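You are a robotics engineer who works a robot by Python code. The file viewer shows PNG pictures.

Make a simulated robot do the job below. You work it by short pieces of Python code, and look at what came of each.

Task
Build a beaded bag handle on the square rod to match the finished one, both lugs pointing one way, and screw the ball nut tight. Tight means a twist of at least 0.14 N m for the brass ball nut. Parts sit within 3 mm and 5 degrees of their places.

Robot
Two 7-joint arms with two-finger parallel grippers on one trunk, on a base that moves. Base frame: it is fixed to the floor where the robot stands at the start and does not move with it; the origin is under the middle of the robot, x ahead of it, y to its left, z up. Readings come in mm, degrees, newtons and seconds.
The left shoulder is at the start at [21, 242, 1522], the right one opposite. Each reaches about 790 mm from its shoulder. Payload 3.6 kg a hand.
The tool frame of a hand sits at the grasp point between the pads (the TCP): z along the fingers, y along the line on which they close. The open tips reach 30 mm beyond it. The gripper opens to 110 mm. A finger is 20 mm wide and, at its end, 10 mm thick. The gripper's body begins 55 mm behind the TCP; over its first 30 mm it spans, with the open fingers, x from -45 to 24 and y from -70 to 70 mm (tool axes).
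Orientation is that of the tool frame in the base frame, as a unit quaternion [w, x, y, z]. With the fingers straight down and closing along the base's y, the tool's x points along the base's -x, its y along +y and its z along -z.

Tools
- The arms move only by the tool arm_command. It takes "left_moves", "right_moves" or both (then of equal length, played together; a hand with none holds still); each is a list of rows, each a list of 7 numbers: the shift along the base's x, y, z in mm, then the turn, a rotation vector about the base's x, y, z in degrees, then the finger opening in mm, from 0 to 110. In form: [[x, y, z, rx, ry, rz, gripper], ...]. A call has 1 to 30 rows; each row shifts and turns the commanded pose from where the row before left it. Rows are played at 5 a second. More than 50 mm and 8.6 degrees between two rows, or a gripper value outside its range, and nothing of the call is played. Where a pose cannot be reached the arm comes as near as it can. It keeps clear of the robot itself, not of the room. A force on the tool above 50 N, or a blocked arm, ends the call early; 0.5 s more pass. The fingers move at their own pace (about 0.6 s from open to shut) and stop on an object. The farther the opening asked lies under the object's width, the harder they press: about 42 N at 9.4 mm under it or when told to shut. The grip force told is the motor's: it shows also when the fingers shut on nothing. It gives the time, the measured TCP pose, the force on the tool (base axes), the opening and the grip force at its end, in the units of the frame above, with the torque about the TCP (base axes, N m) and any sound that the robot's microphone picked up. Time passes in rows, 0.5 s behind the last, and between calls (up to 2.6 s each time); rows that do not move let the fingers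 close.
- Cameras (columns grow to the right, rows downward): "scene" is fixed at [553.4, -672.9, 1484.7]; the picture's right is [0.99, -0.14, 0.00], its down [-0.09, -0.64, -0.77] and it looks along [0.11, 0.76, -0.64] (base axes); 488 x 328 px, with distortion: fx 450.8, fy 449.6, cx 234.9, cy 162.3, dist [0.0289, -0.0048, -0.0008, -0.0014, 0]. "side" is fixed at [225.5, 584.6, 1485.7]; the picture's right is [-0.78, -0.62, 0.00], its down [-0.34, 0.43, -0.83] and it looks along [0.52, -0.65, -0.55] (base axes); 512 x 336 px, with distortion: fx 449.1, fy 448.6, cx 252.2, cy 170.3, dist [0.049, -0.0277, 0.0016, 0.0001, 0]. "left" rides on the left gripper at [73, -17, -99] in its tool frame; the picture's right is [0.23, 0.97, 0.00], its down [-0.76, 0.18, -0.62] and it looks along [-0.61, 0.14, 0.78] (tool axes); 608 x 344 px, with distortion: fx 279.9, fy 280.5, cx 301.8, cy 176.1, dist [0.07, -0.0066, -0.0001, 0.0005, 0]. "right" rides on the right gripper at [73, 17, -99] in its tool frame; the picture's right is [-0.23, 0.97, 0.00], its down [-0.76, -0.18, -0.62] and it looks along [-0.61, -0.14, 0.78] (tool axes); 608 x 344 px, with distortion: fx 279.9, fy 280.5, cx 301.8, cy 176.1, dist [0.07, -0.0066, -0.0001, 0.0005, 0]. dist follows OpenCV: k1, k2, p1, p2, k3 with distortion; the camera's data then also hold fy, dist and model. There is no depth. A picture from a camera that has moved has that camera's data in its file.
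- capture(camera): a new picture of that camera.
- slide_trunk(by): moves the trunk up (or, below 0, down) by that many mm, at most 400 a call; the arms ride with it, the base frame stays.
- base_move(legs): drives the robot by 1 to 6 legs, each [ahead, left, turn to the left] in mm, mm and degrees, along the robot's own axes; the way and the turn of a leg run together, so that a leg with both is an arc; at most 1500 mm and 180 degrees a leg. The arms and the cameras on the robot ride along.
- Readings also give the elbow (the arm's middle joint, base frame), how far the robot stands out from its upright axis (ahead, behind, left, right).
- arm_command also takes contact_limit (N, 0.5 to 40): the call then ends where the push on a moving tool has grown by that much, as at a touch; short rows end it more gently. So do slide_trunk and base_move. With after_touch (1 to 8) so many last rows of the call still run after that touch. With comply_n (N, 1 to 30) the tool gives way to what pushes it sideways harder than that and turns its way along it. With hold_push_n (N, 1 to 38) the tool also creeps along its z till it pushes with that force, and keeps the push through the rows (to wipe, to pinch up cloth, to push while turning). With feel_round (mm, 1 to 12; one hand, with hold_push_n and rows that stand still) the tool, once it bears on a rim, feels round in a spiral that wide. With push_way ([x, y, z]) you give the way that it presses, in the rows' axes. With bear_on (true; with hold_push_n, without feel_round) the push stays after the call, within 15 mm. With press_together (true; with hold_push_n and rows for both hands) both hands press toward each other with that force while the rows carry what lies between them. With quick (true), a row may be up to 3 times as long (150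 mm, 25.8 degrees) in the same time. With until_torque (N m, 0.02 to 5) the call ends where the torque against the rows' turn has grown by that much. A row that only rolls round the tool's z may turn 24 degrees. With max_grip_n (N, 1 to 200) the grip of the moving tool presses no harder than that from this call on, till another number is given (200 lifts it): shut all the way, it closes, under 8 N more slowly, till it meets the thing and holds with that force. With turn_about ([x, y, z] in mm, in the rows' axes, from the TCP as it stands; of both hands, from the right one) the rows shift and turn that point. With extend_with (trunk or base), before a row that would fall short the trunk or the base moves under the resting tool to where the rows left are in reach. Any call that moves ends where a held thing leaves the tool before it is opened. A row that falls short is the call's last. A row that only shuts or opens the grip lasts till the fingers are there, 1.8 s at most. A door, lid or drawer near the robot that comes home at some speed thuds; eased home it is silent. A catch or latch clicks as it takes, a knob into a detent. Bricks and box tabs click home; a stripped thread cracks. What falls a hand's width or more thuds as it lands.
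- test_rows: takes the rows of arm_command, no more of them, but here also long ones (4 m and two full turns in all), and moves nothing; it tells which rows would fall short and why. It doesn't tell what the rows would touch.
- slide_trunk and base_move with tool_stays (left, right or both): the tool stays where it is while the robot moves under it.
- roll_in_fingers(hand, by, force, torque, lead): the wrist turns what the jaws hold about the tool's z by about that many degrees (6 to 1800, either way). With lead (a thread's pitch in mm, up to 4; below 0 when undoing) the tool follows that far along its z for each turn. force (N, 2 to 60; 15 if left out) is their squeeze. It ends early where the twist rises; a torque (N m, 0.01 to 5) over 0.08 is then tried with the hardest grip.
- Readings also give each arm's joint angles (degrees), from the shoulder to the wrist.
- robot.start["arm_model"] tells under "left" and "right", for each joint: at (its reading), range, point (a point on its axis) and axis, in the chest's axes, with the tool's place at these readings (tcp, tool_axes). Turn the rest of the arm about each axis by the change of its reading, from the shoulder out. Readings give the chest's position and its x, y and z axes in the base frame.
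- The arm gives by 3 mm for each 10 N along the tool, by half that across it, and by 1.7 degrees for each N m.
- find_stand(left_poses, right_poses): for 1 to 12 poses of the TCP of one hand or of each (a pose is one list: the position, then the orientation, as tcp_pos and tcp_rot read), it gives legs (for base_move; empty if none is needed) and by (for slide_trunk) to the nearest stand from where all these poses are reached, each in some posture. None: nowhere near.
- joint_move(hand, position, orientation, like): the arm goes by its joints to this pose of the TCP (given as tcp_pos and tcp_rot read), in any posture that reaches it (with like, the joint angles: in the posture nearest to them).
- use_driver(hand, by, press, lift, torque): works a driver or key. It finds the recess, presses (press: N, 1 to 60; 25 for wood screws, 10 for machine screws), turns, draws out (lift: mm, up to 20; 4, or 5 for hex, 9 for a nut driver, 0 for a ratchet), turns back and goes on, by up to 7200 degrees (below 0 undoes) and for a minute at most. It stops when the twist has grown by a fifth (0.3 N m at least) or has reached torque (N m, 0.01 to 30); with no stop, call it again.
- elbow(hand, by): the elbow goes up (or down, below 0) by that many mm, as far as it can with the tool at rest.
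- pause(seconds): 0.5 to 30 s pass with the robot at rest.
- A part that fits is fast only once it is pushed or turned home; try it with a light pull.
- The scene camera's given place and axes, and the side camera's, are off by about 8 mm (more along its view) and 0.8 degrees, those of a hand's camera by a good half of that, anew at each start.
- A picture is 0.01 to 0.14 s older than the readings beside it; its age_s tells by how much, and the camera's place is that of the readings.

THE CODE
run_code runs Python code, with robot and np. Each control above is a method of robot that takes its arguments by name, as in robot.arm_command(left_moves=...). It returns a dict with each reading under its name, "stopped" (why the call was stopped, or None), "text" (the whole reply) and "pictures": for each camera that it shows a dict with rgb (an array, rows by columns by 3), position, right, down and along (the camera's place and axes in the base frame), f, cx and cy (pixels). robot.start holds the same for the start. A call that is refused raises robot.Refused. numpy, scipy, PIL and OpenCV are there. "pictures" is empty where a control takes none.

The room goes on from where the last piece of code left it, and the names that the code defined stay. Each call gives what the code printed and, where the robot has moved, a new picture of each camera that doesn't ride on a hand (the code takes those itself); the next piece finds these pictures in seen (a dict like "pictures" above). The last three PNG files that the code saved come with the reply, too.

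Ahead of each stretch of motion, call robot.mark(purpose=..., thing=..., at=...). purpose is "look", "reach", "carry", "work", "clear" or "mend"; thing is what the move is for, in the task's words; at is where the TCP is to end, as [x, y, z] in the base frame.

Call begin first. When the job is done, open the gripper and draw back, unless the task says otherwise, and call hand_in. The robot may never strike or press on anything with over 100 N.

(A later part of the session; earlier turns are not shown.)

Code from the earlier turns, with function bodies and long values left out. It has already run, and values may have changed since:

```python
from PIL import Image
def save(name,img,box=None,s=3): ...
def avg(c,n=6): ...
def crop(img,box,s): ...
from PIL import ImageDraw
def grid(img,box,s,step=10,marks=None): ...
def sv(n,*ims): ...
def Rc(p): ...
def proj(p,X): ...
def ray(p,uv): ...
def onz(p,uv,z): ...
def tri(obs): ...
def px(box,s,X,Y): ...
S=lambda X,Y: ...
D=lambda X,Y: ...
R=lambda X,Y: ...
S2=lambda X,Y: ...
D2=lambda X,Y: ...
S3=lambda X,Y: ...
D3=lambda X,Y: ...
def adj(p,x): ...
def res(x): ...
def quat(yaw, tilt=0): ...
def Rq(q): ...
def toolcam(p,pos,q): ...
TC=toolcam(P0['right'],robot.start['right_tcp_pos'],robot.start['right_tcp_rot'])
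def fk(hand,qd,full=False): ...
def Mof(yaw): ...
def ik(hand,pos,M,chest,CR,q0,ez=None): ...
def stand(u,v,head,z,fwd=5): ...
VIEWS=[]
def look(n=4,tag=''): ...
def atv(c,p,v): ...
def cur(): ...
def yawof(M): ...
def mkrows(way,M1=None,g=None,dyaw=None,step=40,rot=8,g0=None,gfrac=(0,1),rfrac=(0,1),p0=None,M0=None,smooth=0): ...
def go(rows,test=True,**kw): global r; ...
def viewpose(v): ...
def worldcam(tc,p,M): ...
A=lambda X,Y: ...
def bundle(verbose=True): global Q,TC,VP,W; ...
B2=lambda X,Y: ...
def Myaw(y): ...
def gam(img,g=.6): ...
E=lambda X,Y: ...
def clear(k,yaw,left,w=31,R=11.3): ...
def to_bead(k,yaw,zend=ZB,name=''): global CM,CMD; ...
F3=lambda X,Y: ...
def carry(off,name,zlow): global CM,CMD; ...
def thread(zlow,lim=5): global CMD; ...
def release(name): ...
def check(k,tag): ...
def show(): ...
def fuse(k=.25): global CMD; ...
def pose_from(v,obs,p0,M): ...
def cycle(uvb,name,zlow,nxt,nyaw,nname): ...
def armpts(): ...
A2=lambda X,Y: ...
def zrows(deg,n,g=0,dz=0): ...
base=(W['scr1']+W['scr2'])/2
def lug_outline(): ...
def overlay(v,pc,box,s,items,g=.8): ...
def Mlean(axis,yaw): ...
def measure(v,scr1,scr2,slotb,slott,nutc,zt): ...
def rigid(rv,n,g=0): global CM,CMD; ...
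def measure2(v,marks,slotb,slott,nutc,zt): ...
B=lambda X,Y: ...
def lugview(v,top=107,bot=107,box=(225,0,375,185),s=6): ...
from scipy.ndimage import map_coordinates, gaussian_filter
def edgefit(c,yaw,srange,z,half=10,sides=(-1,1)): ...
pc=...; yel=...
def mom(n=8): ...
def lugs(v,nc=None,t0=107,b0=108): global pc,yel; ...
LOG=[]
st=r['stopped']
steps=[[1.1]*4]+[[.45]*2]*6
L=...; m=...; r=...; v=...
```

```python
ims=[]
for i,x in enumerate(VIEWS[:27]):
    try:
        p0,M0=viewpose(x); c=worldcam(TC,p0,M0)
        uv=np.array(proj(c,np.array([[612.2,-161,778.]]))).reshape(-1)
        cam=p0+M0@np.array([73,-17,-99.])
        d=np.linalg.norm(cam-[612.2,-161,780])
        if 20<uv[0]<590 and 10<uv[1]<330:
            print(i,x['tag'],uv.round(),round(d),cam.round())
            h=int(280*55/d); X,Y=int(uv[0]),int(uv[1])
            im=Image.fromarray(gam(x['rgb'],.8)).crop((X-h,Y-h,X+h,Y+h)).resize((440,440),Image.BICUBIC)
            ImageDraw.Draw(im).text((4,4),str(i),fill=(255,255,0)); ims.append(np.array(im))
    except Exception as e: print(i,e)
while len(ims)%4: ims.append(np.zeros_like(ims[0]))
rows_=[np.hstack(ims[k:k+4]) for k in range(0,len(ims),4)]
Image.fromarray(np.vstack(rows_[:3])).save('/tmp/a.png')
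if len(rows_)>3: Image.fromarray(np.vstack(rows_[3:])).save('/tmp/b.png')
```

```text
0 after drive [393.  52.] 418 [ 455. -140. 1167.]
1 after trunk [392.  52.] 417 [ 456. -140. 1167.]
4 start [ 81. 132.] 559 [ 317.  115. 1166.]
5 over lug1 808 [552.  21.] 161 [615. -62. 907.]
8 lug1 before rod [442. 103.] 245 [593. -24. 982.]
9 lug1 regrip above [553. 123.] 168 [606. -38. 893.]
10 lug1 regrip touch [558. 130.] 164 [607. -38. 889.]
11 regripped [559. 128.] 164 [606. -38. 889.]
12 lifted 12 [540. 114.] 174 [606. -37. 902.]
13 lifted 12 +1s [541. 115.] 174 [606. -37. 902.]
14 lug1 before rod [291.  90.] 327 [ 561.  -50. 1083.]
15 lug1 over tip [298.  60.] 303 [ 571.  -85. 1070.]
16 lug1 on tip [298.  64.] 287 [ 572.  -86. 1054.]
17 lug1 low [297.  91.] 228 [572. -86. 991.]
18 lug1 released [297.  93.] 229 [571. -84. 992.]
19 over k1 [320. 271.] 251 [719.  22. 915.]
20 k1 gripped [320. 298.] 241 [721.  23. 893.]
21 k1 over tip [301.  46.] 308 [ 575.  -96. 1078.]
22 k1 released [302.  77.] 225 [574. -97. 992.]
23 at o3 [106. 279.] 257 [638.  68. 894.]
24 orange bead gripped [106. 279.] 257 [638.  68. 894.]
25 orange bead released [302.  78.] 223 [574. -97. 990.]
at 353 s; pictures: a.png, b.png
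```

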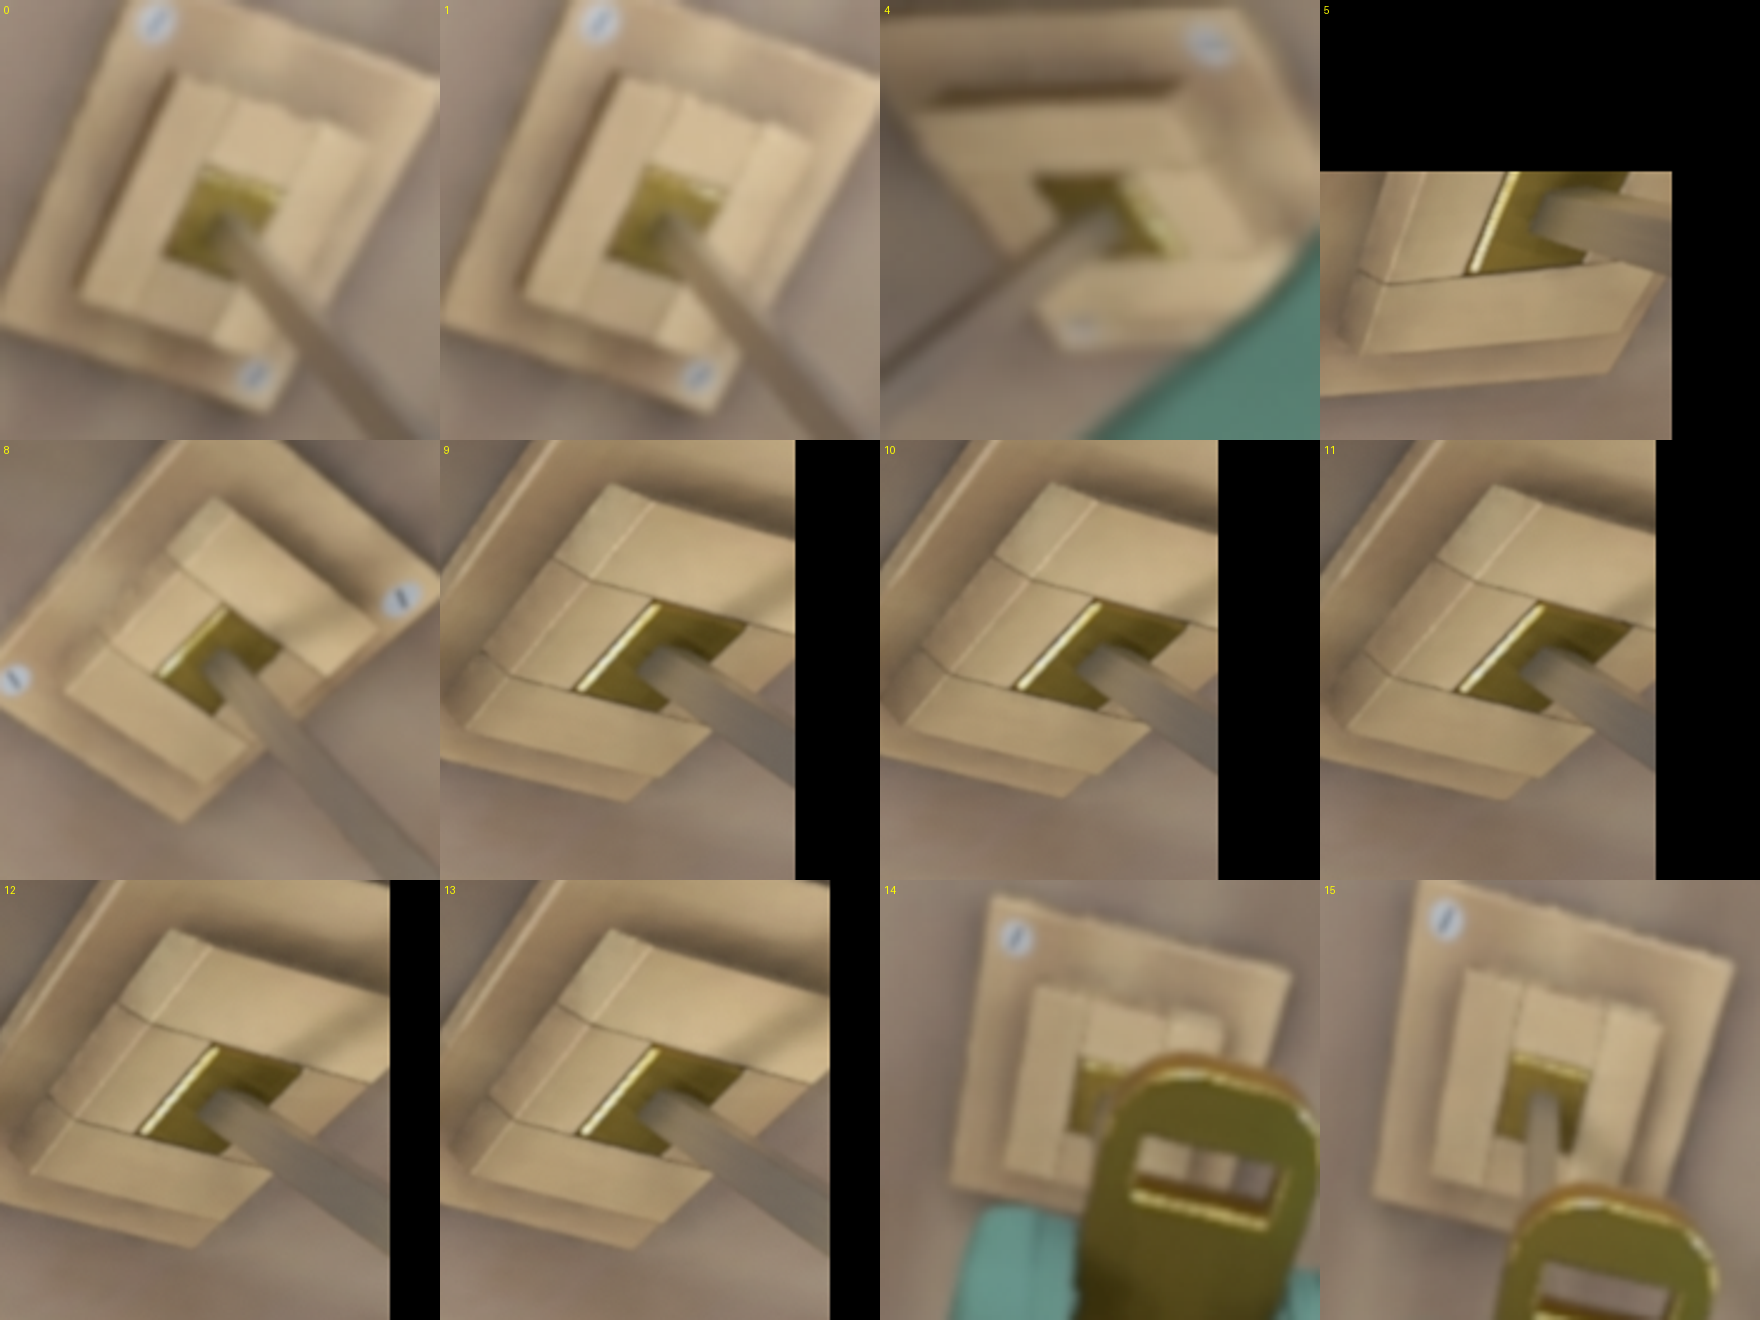

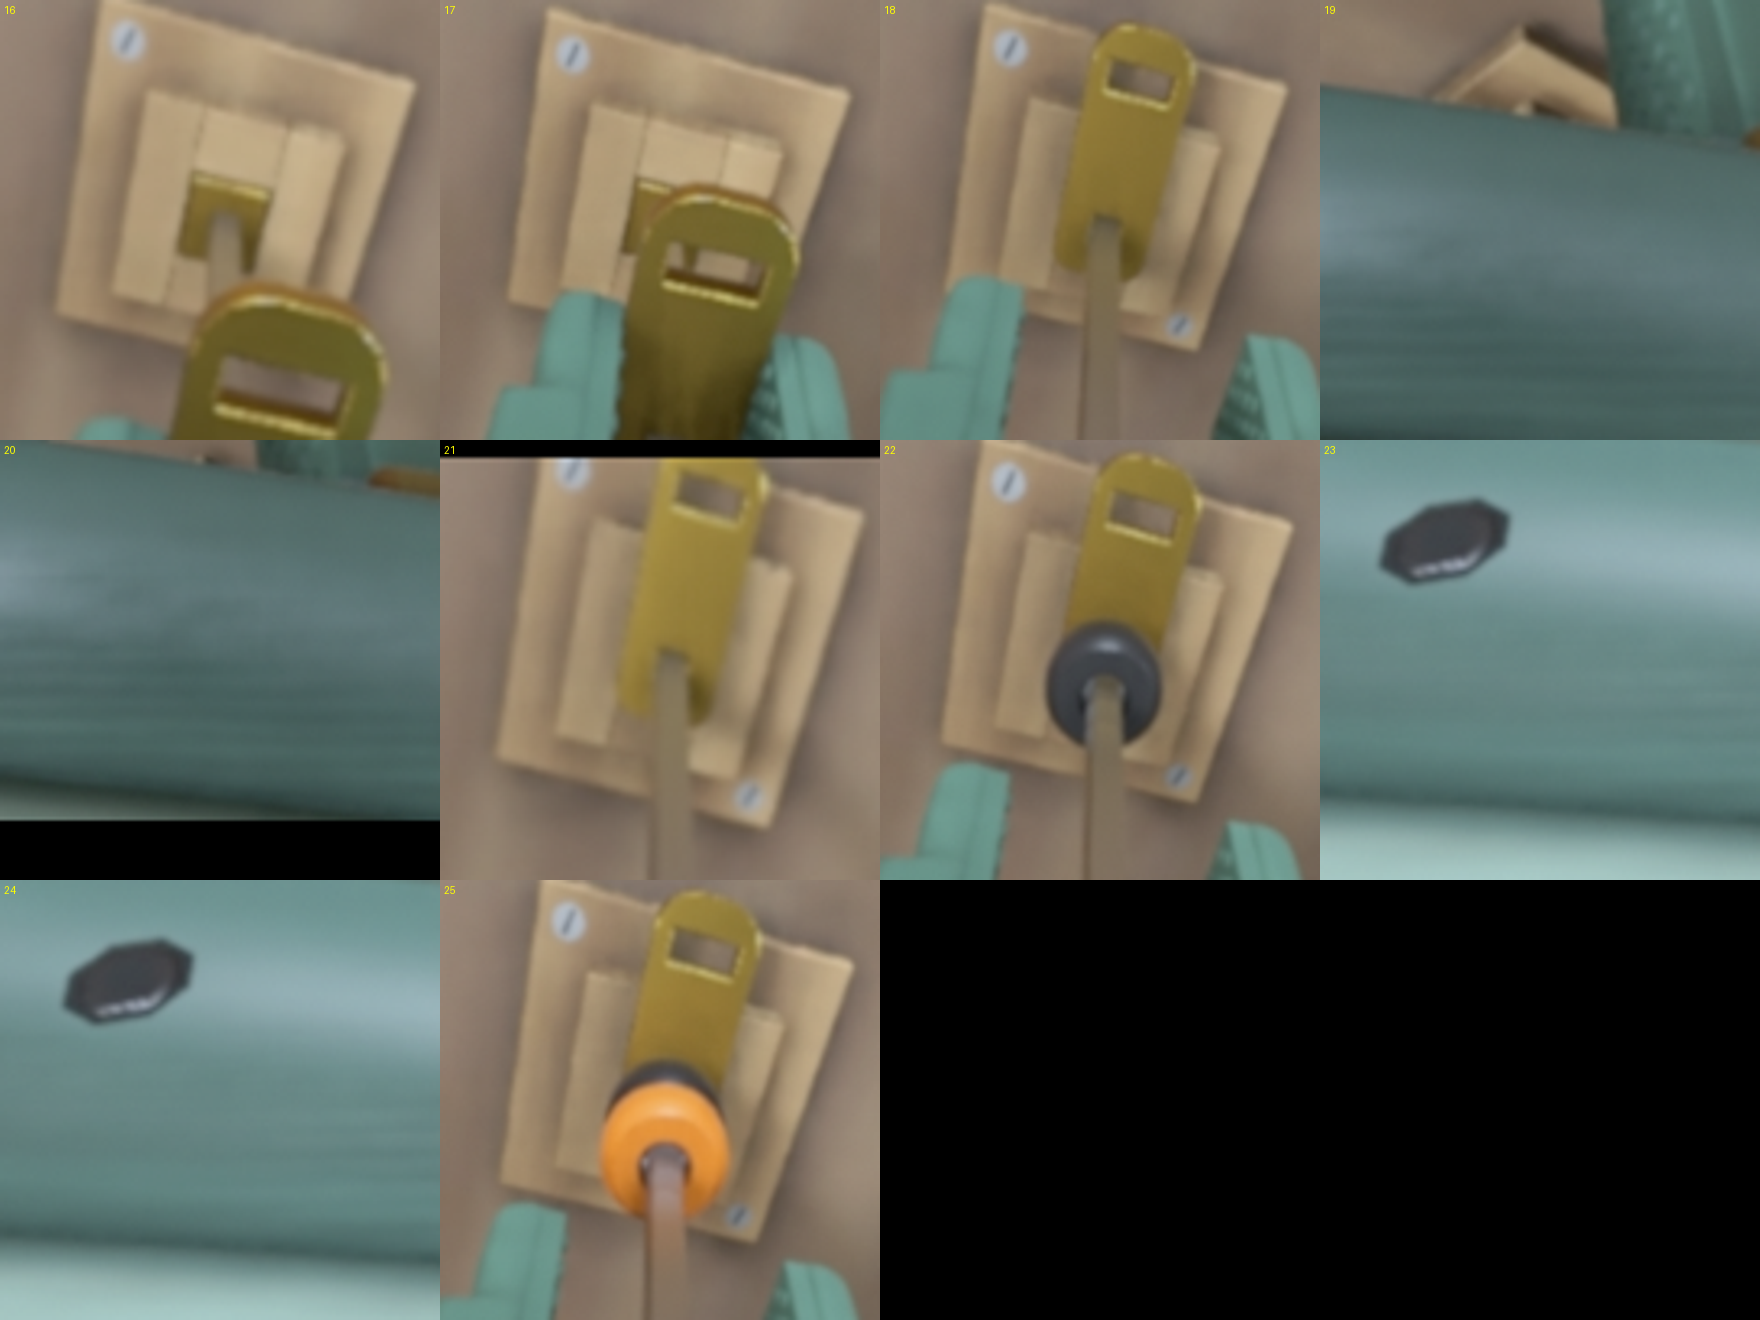

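```python
robot.mark(purpose='mend',thing='top lug, in line with the bottom lug',at=[613.0,-161.5,966.4])
r=robot.arm_command(left_moves=[[0,0,0,0,0,1.1,0]]*3)
print(r['left_moment'])
v=look(8,'ease 4'); print(lugs(v,t0=107,b0=110))
print(mom(5))
robot.mark(purpose='work',thing='ball nut, screw tight',at=[613.0,-161.5,966.4])
r=robot.arm_command(left_moves=[[0,0,0,0,0,-1.05,0]]*6,until_torque=0.16)
m=r['left_moment']; st=r['stopped']
v=look(12,'final cw'); L=lugs(v,t0=103,b0=106)
print(r['clock'],r['left_tcp_pos'],r['left_force'],m,r['left_grip_width'],st,L)
sv('/tmp/a.png',lugview(v,L['top'][0],106))
import os
if os.path.exists('/tmp/b.png'): os.remove('/tmp/b.png')
```

```text
[0.07, 0.01, -0.14]
{'hand': 88.0, 'top': (107.0, [105.21, 108.08], 21.5), 'bot': (109.7, [109.49, 111.5], 22.0)}
(array([ 0.038,  0.048, -0.026]), array([0.019, 0.012, 0.021]), array([-0.05,  0.01, -0.04, -0.03, -0.02]))
358.2 [612.2, -161.3, 965.5] [0.7, -0.1, 2.7] [0.02, 0.0, 0.0] 18.3 stopped in row 6 (left hand): the torque grew by the amount asked; the commanded pose is now the measured one {'hand': 83.5, 'top': (102.6, [101.23, 103.24], 21.3), 'bot': (109.0, [107.32, 107.1], 21.9)}
at 358 s; pictures: scene, side, a.png
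```

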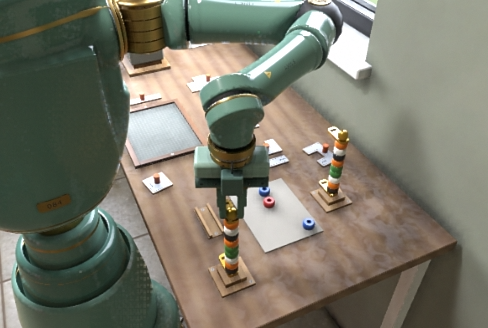

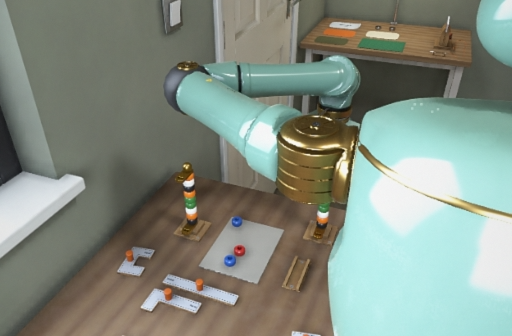

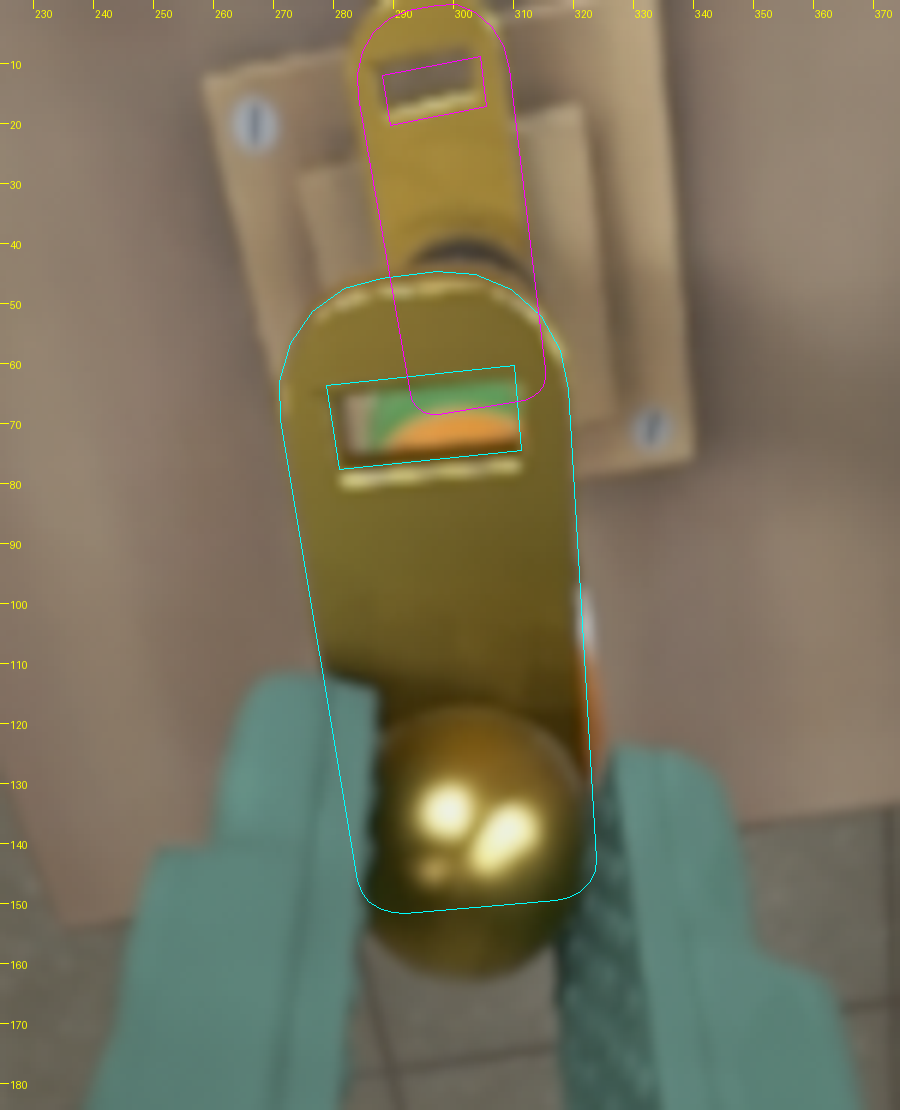

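```python
from scipy.optimize import least_squares
def precise(v,t0,b0,verbose=True):
    global pc,yel
    p0,M0=viewpose(v); pc=worldcam(TC,p0,M0)
    img=v['rgb'].astype(float); yel=((img[...,0]+img[...,1])/2-img[...,2])/(img.sum(2)/3+1); lum=img.mean(2)
    nc=p0+M0@[.2,0,24.6]
    res={}
    for nm,c,y0,z in (('top',nc,t0,nc[2]-9.3),('bot',base+[.35,.1,0],b0,784.)):
        d=np.array([np.cos(np.radians(y0)),np.sin(np.radians(y0)),0]); n=np.array([-d[1],d[0],0])
        # bright slot wall: position along the lug as a function of the cross coordinate
        T=np.arange(-5,5.01,.5); S=[]
        for t in T:
            s=np.arange(24,32,.05); X=np.r_[c[:2],z]+s[:,None]*d+t*n; uv=proj(pc,X)
            f=map_coordinates(lum,[uv[:,1],uv[:,0]],order=3); f=np.clip(f-(f.max()*.6+f.min()*.4),0,None); S.append((f*s).sum()/f.sum())
        k,b=np.polyfit(T,S,1); res[nm+'_slot']=round(y0-np.degrees(np.arctan(k)),1)
        # gradient-peak side edges
        out=[]
        for sd_ in (-1,1):
            ss=np.arange(21,33,.5) if nm=='top' else np.arange(11,31,.5); TT=[]
            for s in ss:
                t=np.arange(8.5,13.5,.05); X=np.r_[c[:2],z]+s*d+sd_*t[:,None]*n; uv=proj(pc,X)
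                f=map_coordinates(yel,[uv[:,1],uv[:,0]],order=3); g=np.clip(-np.gradient(f),0,None); g=np.clip(g-.4*g.max(),0,None); TT.append(sd_*(g*t).sum()/g.sum())
            k,b=np.polyfit(ss,TT,1); out.append((round(y0+np.degrees(np.arctan(k)),1),round(float(np.mean(TT)),2)))
        res[nm+'_edges']=[float(o[0]) for o in out]; res[nm+'_off']=round(float(y0+np.degrees((out[0][1]+out[1][1])/2/ss.mean())),1)
    return {k:(float(x) if not isinstance(x,list) else x) for k,x in res.items()}
v=look(20,'final cw b')
print(precise(v,103,107))
for x in VIEWS[-22:-1]:
    L=lugs(x,t0=yawof(viewpose(x)[1])+18.5,b0=108)
    print(x['tag'],L['hand'],precise(x,L['top'][0],np.mean(L['bot'][1])))
```

```text
{'top_slot': 118.8, 'top_edges': [101.3, 103.3], 'top_off': 102.8, 'bot_slot': 108.0, 'bot_edges': [107.0, 107.5], 'bot_off': 109.0}
ease back 84.2 {'top_slot': 119.2, 'top_edges': [103.0, 104.7], 'top_off': 104.0, 'bot_slot': 111.3, 'bot_edges': [109.7, 111.5], 'bot_off': 110.9}
ease back 86.7 {'top_slot': 121.0, 'top_edges': [104.8, 105.6], 'top_off': 105.8, 'bot_slot': 112.7, 'bot_edges': [109.5, 111.8], 'bot_off': 110.6}
chk 86.7 {'top_slot': 121.0, 'top_edges': [104.9, 105.8], 'top_off': 105.8, 'bot_slot': 112.7, 'bot_edges': [109.7, 111.8], 'bot_off': 110.6}
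chk2 86.8 {'top_slot': 120.3, 'top_edges': [104.3, 104.8], 'top_off': 105.6, 'bot_slot': 111.5, 'bot_edges': [109.4, 110.6], 'bot_off': 110.0}
ease 3 88.5 {'top_slot': 122.4, 'top_edges': [106.5, 105.9], 'top_off': 106.8, 'bot_slot': 112.3, 'bot_edges': [109.1, 110.6], 'bot_off': 109.5}
x 88.5 {'top_slot': 122.0, 'top_edges': [106.4, 105.8], 'top_off': 106.7, 'bot_slot': 112.5, 'bot_edges': [108.7, 110.4], 'bot_off': 109.2}
test ccw 90.6 {'top_slot': 121.3, 'top_edges': [106.5, 106.8], 'top_off': 107.9, 'bot_slot': 110.7, 'bot_edges': [108.1, 110.8], 'bot_off': 110.5}
ccw 0 92.4 {'top_slot': 122.3, 'top_edges': [106.7, 108.4], 'top_off': 109.2, 'bot_slot': 112.0, 'bot_edges': [108.8, 111.9], 'bot_off': 110.3}
ccw 1 95.3 {'top_slot': 124.2, 'top_edges': [110.2, 110.4], 'top_off': 111.3, 'bot_slot': 113.9, 'bot_edges': [109.5, 111.7], 'bot_off': 111.6}
ccw 2 97.8 {'top_slot': 125.1, 'top_edges': [112.8, 112.9], 'top_off': 113.2, 'bot_slot': 111.2, 'bot_edges': [110.6, 111.5], 'bot_off': 111.6}
ccw 3 99.8 {'top_slot': 122.5, 'top_edges': [113.6, 113.7], 'top_off': 114.3, 'bot_slot': 108.1, 'bot_edges': [109.0, 110.8], 'bot_off': 111.1}
cw a 88.8 {'top_slot': 116.5, 'top_edges': [102.7, 104.1], 'top_off': 104.8, 'bot_slot': 107.4, 'bot_edges': [105.1, 107.1], 'bot_off': 108.6}
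cw b 76.5 {'top_slot': 116.8, 'top_edges': [100.6, 97.5], 'top_off': 97.8, 'bot_slot': 107.2, 'bot_edges': [105.2, 106.4], 'bot_off': 105.4}
probe 0 80.5 {'top_slot': 118.6, 'top_edges': [104.7, 101.2], 'top_off': 101.6, 'bot_slot': 109.5, 'bot_edges': [107.9, 109.5], 'bot_off': 110.0}
probe 1 81.3 {'top_slot': 117.8, 'top_edges': [105.2, 102.2], 'top_off': 102.3, 'bot_slot': 111.2, 'bot_edges': [108.7, 110.1], 'bot_off': 111.5}
probe 2 82.2 {'top_slot': 119.5, 'top_edges': [105.4, 103.0], 'top_off': 103.0, 'bot_slot': 112.1, 'bot_edges': [109.2, 110.6], 'bot_off': 109.4}
probe 3 83.3 {'top_slot': 120.6, 'top_edges': [104.7, 104.1], 'top_off': 103.6, 'bot_slot': 111.6, 'bot_edges': [109.4, 110.8], 'bot_off': 113.2}
probe 4 84.0 {'top_slot': 120.7, 'top_edges': [104.6, 104.6], 'top_off': 104.2, 'bot_slot': 112.1, 'bot_edges': [109.4, 111.1], 'bot_off': 110.9}
probe 5 84.9 {'top_slot': 120.9, 'top_edges': [104.8, 105.7], 'top_off': 104.8, 'bot_slot': 111.9, 'bot_edges': [109.7, 110.7], 'bot_off': 108.8}
ease 4 88.0 {'top_slot': 123.1, 'top_edges': [105.9, 107.3], 'top_off': 107.1, 'bot_slot': 112.6, 'bot_edges': [109.8, 111.3], 'bot_off': 109.8}
final cw 83.5 {'top_slot': 117.9, 'top_edges': [101.4, 103.3], 'top_off': 102.7, 'bot_slot': 108.1, 'bot_edges': [106.8, 107.6], 'bot_off': 109.0}
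at 358 s; pictures: none, as the robot has not moved
```

```python
def unproj(v,uv,z):
    p0,M0=viewpose(v); c=worldcam(TC,p0,M0)
    f=lambda x: np.array(proj(c,np.array([[x[0],x[1],z]]))).reshape(-1)-uv
    return least_squares(f,[612,-161]).x
def standyaw(v,z=766.5):
    p0,M0=viewpose(v); c=worldcam(TC,p0,M0)
    img=v['rgb'].astype(float); sat=(img[...,0]-img[...,2])/(img.mean(2)+1)
    y0=107.;d=np.array([np.cos(np.radians(y0)),np.sin(np.radians(y0)),0]); n=np.array([-d[1],d[0],0])
    out=[]
    for sd_ in (-1,1):
        ss=np.arange(-22,30,1.);TT=[]
        for s in ss:
            t=np.arange(29,42,.05); X=np.r_[base[:2],z]+s*d+sd_*t[:,None]*n; uv=proj(c,X)
            f=map_coordinates(gaussian_filter(sat,.6),[uv[:,1],uv[:,0]],order=3); g=np.clip(-np.gradient(f),0,None); g=np.clip(g-.5*g.max(),0,None); TT.append(sd_*(g*t).sum()/g.sum())
        TT=np.array(TT); k,b=np.polyfit(ss,TT,1); e=abs(TT-k*ss-b); ok=e<np.percentile(e,75); k,b=np.polyfit(ss[ok],TT[ok],1)
        out.append((round(float(y0+np.degrees(np.arctan(k))),1),round(float(b),1),round(float(np.std((TT-k*ss-b)[ok])),2)))
    return out
for x in [VIEWS[-1],VIEWS[-3],VIEWS[79],VIEWS[78]]: print(x['tag'],standyaw(x))
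```

```text
final cw b [(106.5, -35.8, 0.12), (109.8, 35.6, 0.59)]
ease 4 [(107.0, -37.1, 0.1), (112.6, 33.7, 0.77)]
ease 3 [(106.1, -37.1, 0.08), (113.9, 33.5, 0.9)]
chk2 [(106.3, -36.8, 0.08), (112.3, 34.2, 0.77)]
at 358 s; pictures: none, as the robot has not moved
```

```python
p,M,w=cur()
end=p+np.array([-14,32,115.])
robot.mark(purpose='clear',thing='ball nut',at=[float(x) for x in end])
rows=[[0,0,0,0,0,1.4,0],[0,0,0,0,0,0,36],[0,0,15,0,0,0,40],[0,0,28,0,0,0,50],[-4,9,30,0,0,0,60],[-6,13,26,0,0,0,70],[-4,10,16,0,0,0,70]]
go(rows)
print(r.get('sound'))
v=look(12,'final')
p0,M0=viewpose(v); pc=worldcam(TC,p0,M0)
uv=np.array(proj(pc,np.array([[612.2,-161,860.]]))).reshape(-1); print(uv)
Image.fromarray(gam(v['rgb'],.85)).resize((1216,688),Image.BICUBIC).save('/tmp/b.png')
X,Y=int(uv[0]),int(uv[1])
az=np.array([0,0,1.])
sv('/tmp/a.png',overlay(v,pc,(X-60,max(0,Y-70),X+60,Y+80),7,[(np.array([612.4,-160.6,933.3]),az,104.3,(0,255,255),(0,)),(np.r_[base[:2],784],az,108.5,(255,0,255),(0,))]))
```

```text
Traceback (most recent call last):
  File "code105", line 5, in <module>
    go(rows)
    ~~^^^^^^
  File "code17", line 41, in go
    r=robot.arm_command(left_moves=rows,**kw); show(); return True
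                                               ~~~~^^
  File "code43", line 4, in show
    print('t',r['clock'],'tcp',p,'yaw %.1f'%yawof(M),'F',r['left_force'],'w',g,'gf',r['left_gripper_force'],'elbow',uv(e),e[2],'stopped',r['stopped'])
                                                                                                                    ~~^^^
TypeError: 'numpy.ndarray' object is not callable
at 360 s; pictures: scene, side
```

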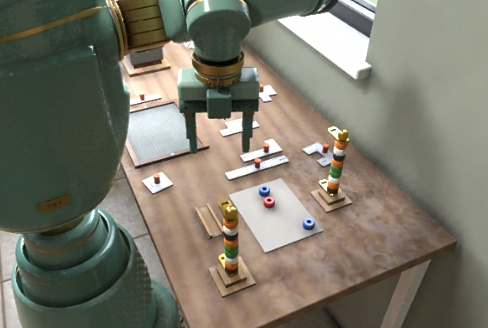

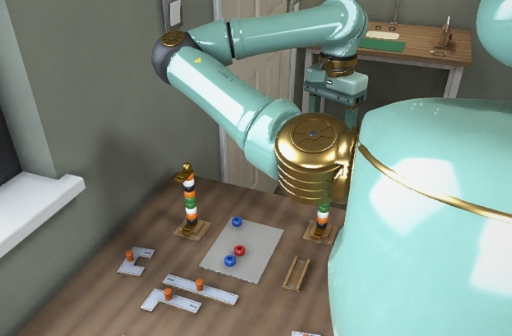

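```python
print(r['stopped'],r['left_tcp_pos'],r['left_force'],r['left_grip_width'],r.get('sound'))
v=look(12,'final')
p0,M0=viewpose(v); pc=worldcam(TC,p0,M0)
q_=np.array(proj(pc,np.array([[612.2,-161,860.]]))).reshape(-1); print(q_)
X,Y=int(q_[0]),int(q_[1]); az=np.array([0,0,1.])
box=(X-50,max(0,Y-60),X+50,Y+70)
a=overlay(v,pc,box,8,[(np.array([612.4,-160.6,933.3]),az,104.3,(0,255,255),(0,)),(np.r_[base[:2],784],az,108.5,(255,0,255),(0,))])
raw=np.array(Image.fromarray(gam(v['rgb'],.85)).crop(box).resize((a.shape[1],a.shape[0]),Image.BICUBIC))
sv('/tmp/a.png',a,raw)
s_=avg('scene'); s_=s_['rgb'] if isinstance(s_,dict) else s_
Image.fromarray(np.array(s_).astype(np.uint8)).crop((185,110,375,305)).resize((1140,1170),Image.BICUBIC).save('/tmp/b.png')
st=robot.start['pictures']['scene']['rgb']
sv('/tmp/c.png',np.array(Image.fromarray(st).resize((976,656),Image.BICUBIC)),np.array(Image.fromarray(np.array(s_).astype(np.uint8)).resize((976,656),Image.BICUBIC)))
```

```text
None [599.4, -129.5, 1082.7] [0.2, -0.4, 0.3] 69.4 None
[310.4381666   74.85608439]
at 360 s; pictures: a.png, b.png, c.png
```

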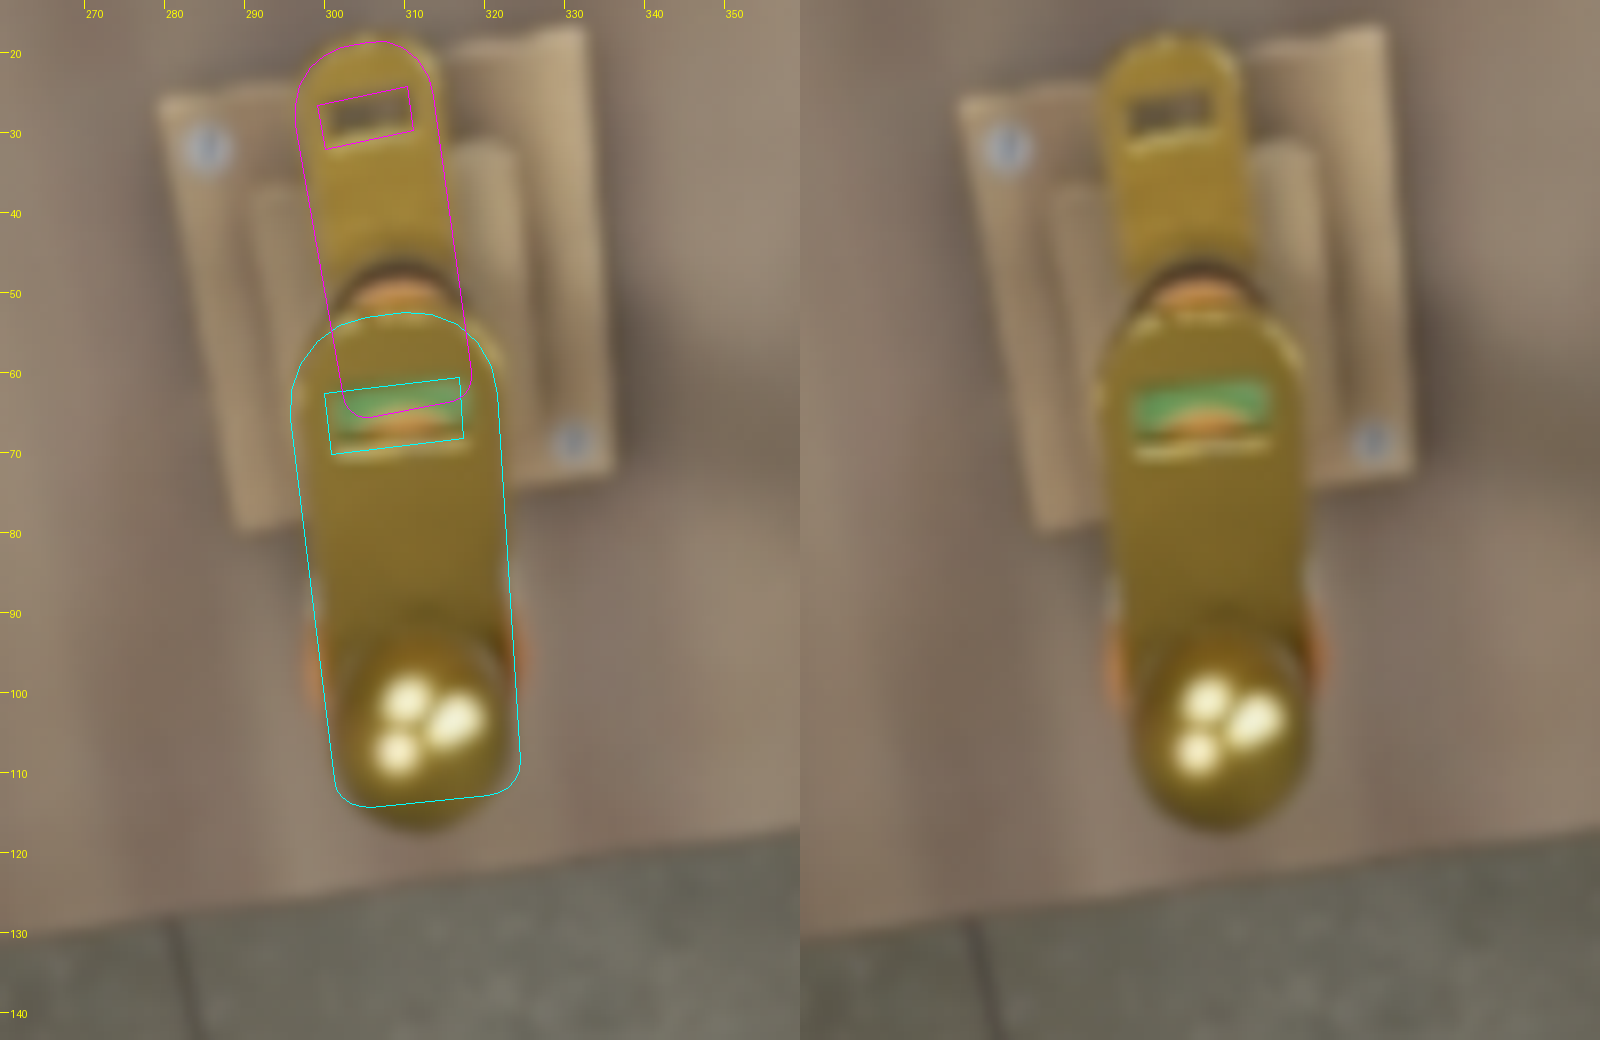

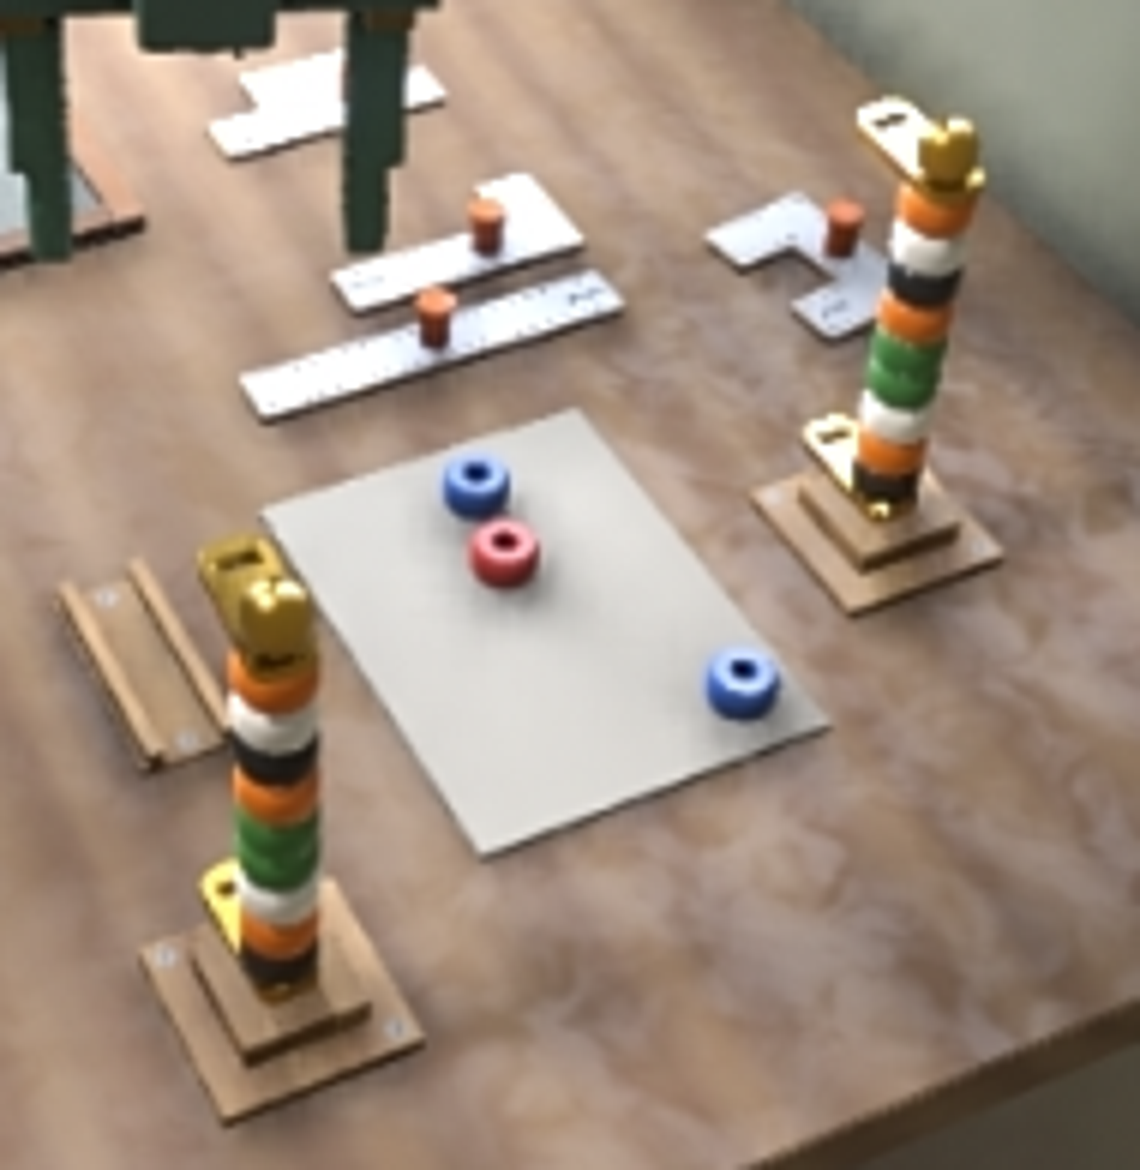

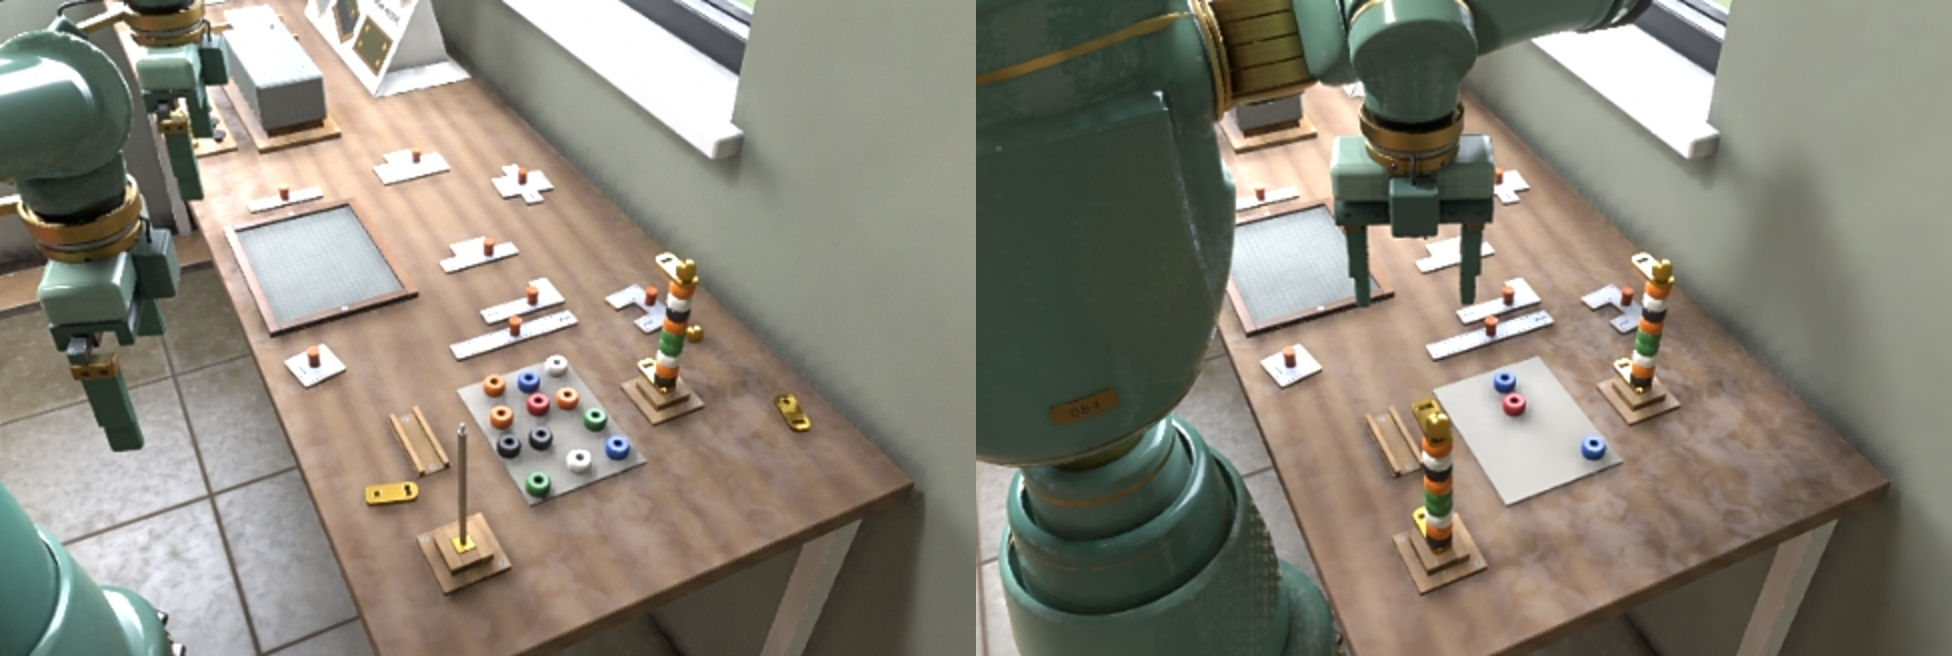

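Request:
hand_in()

```text
Handed in.
```

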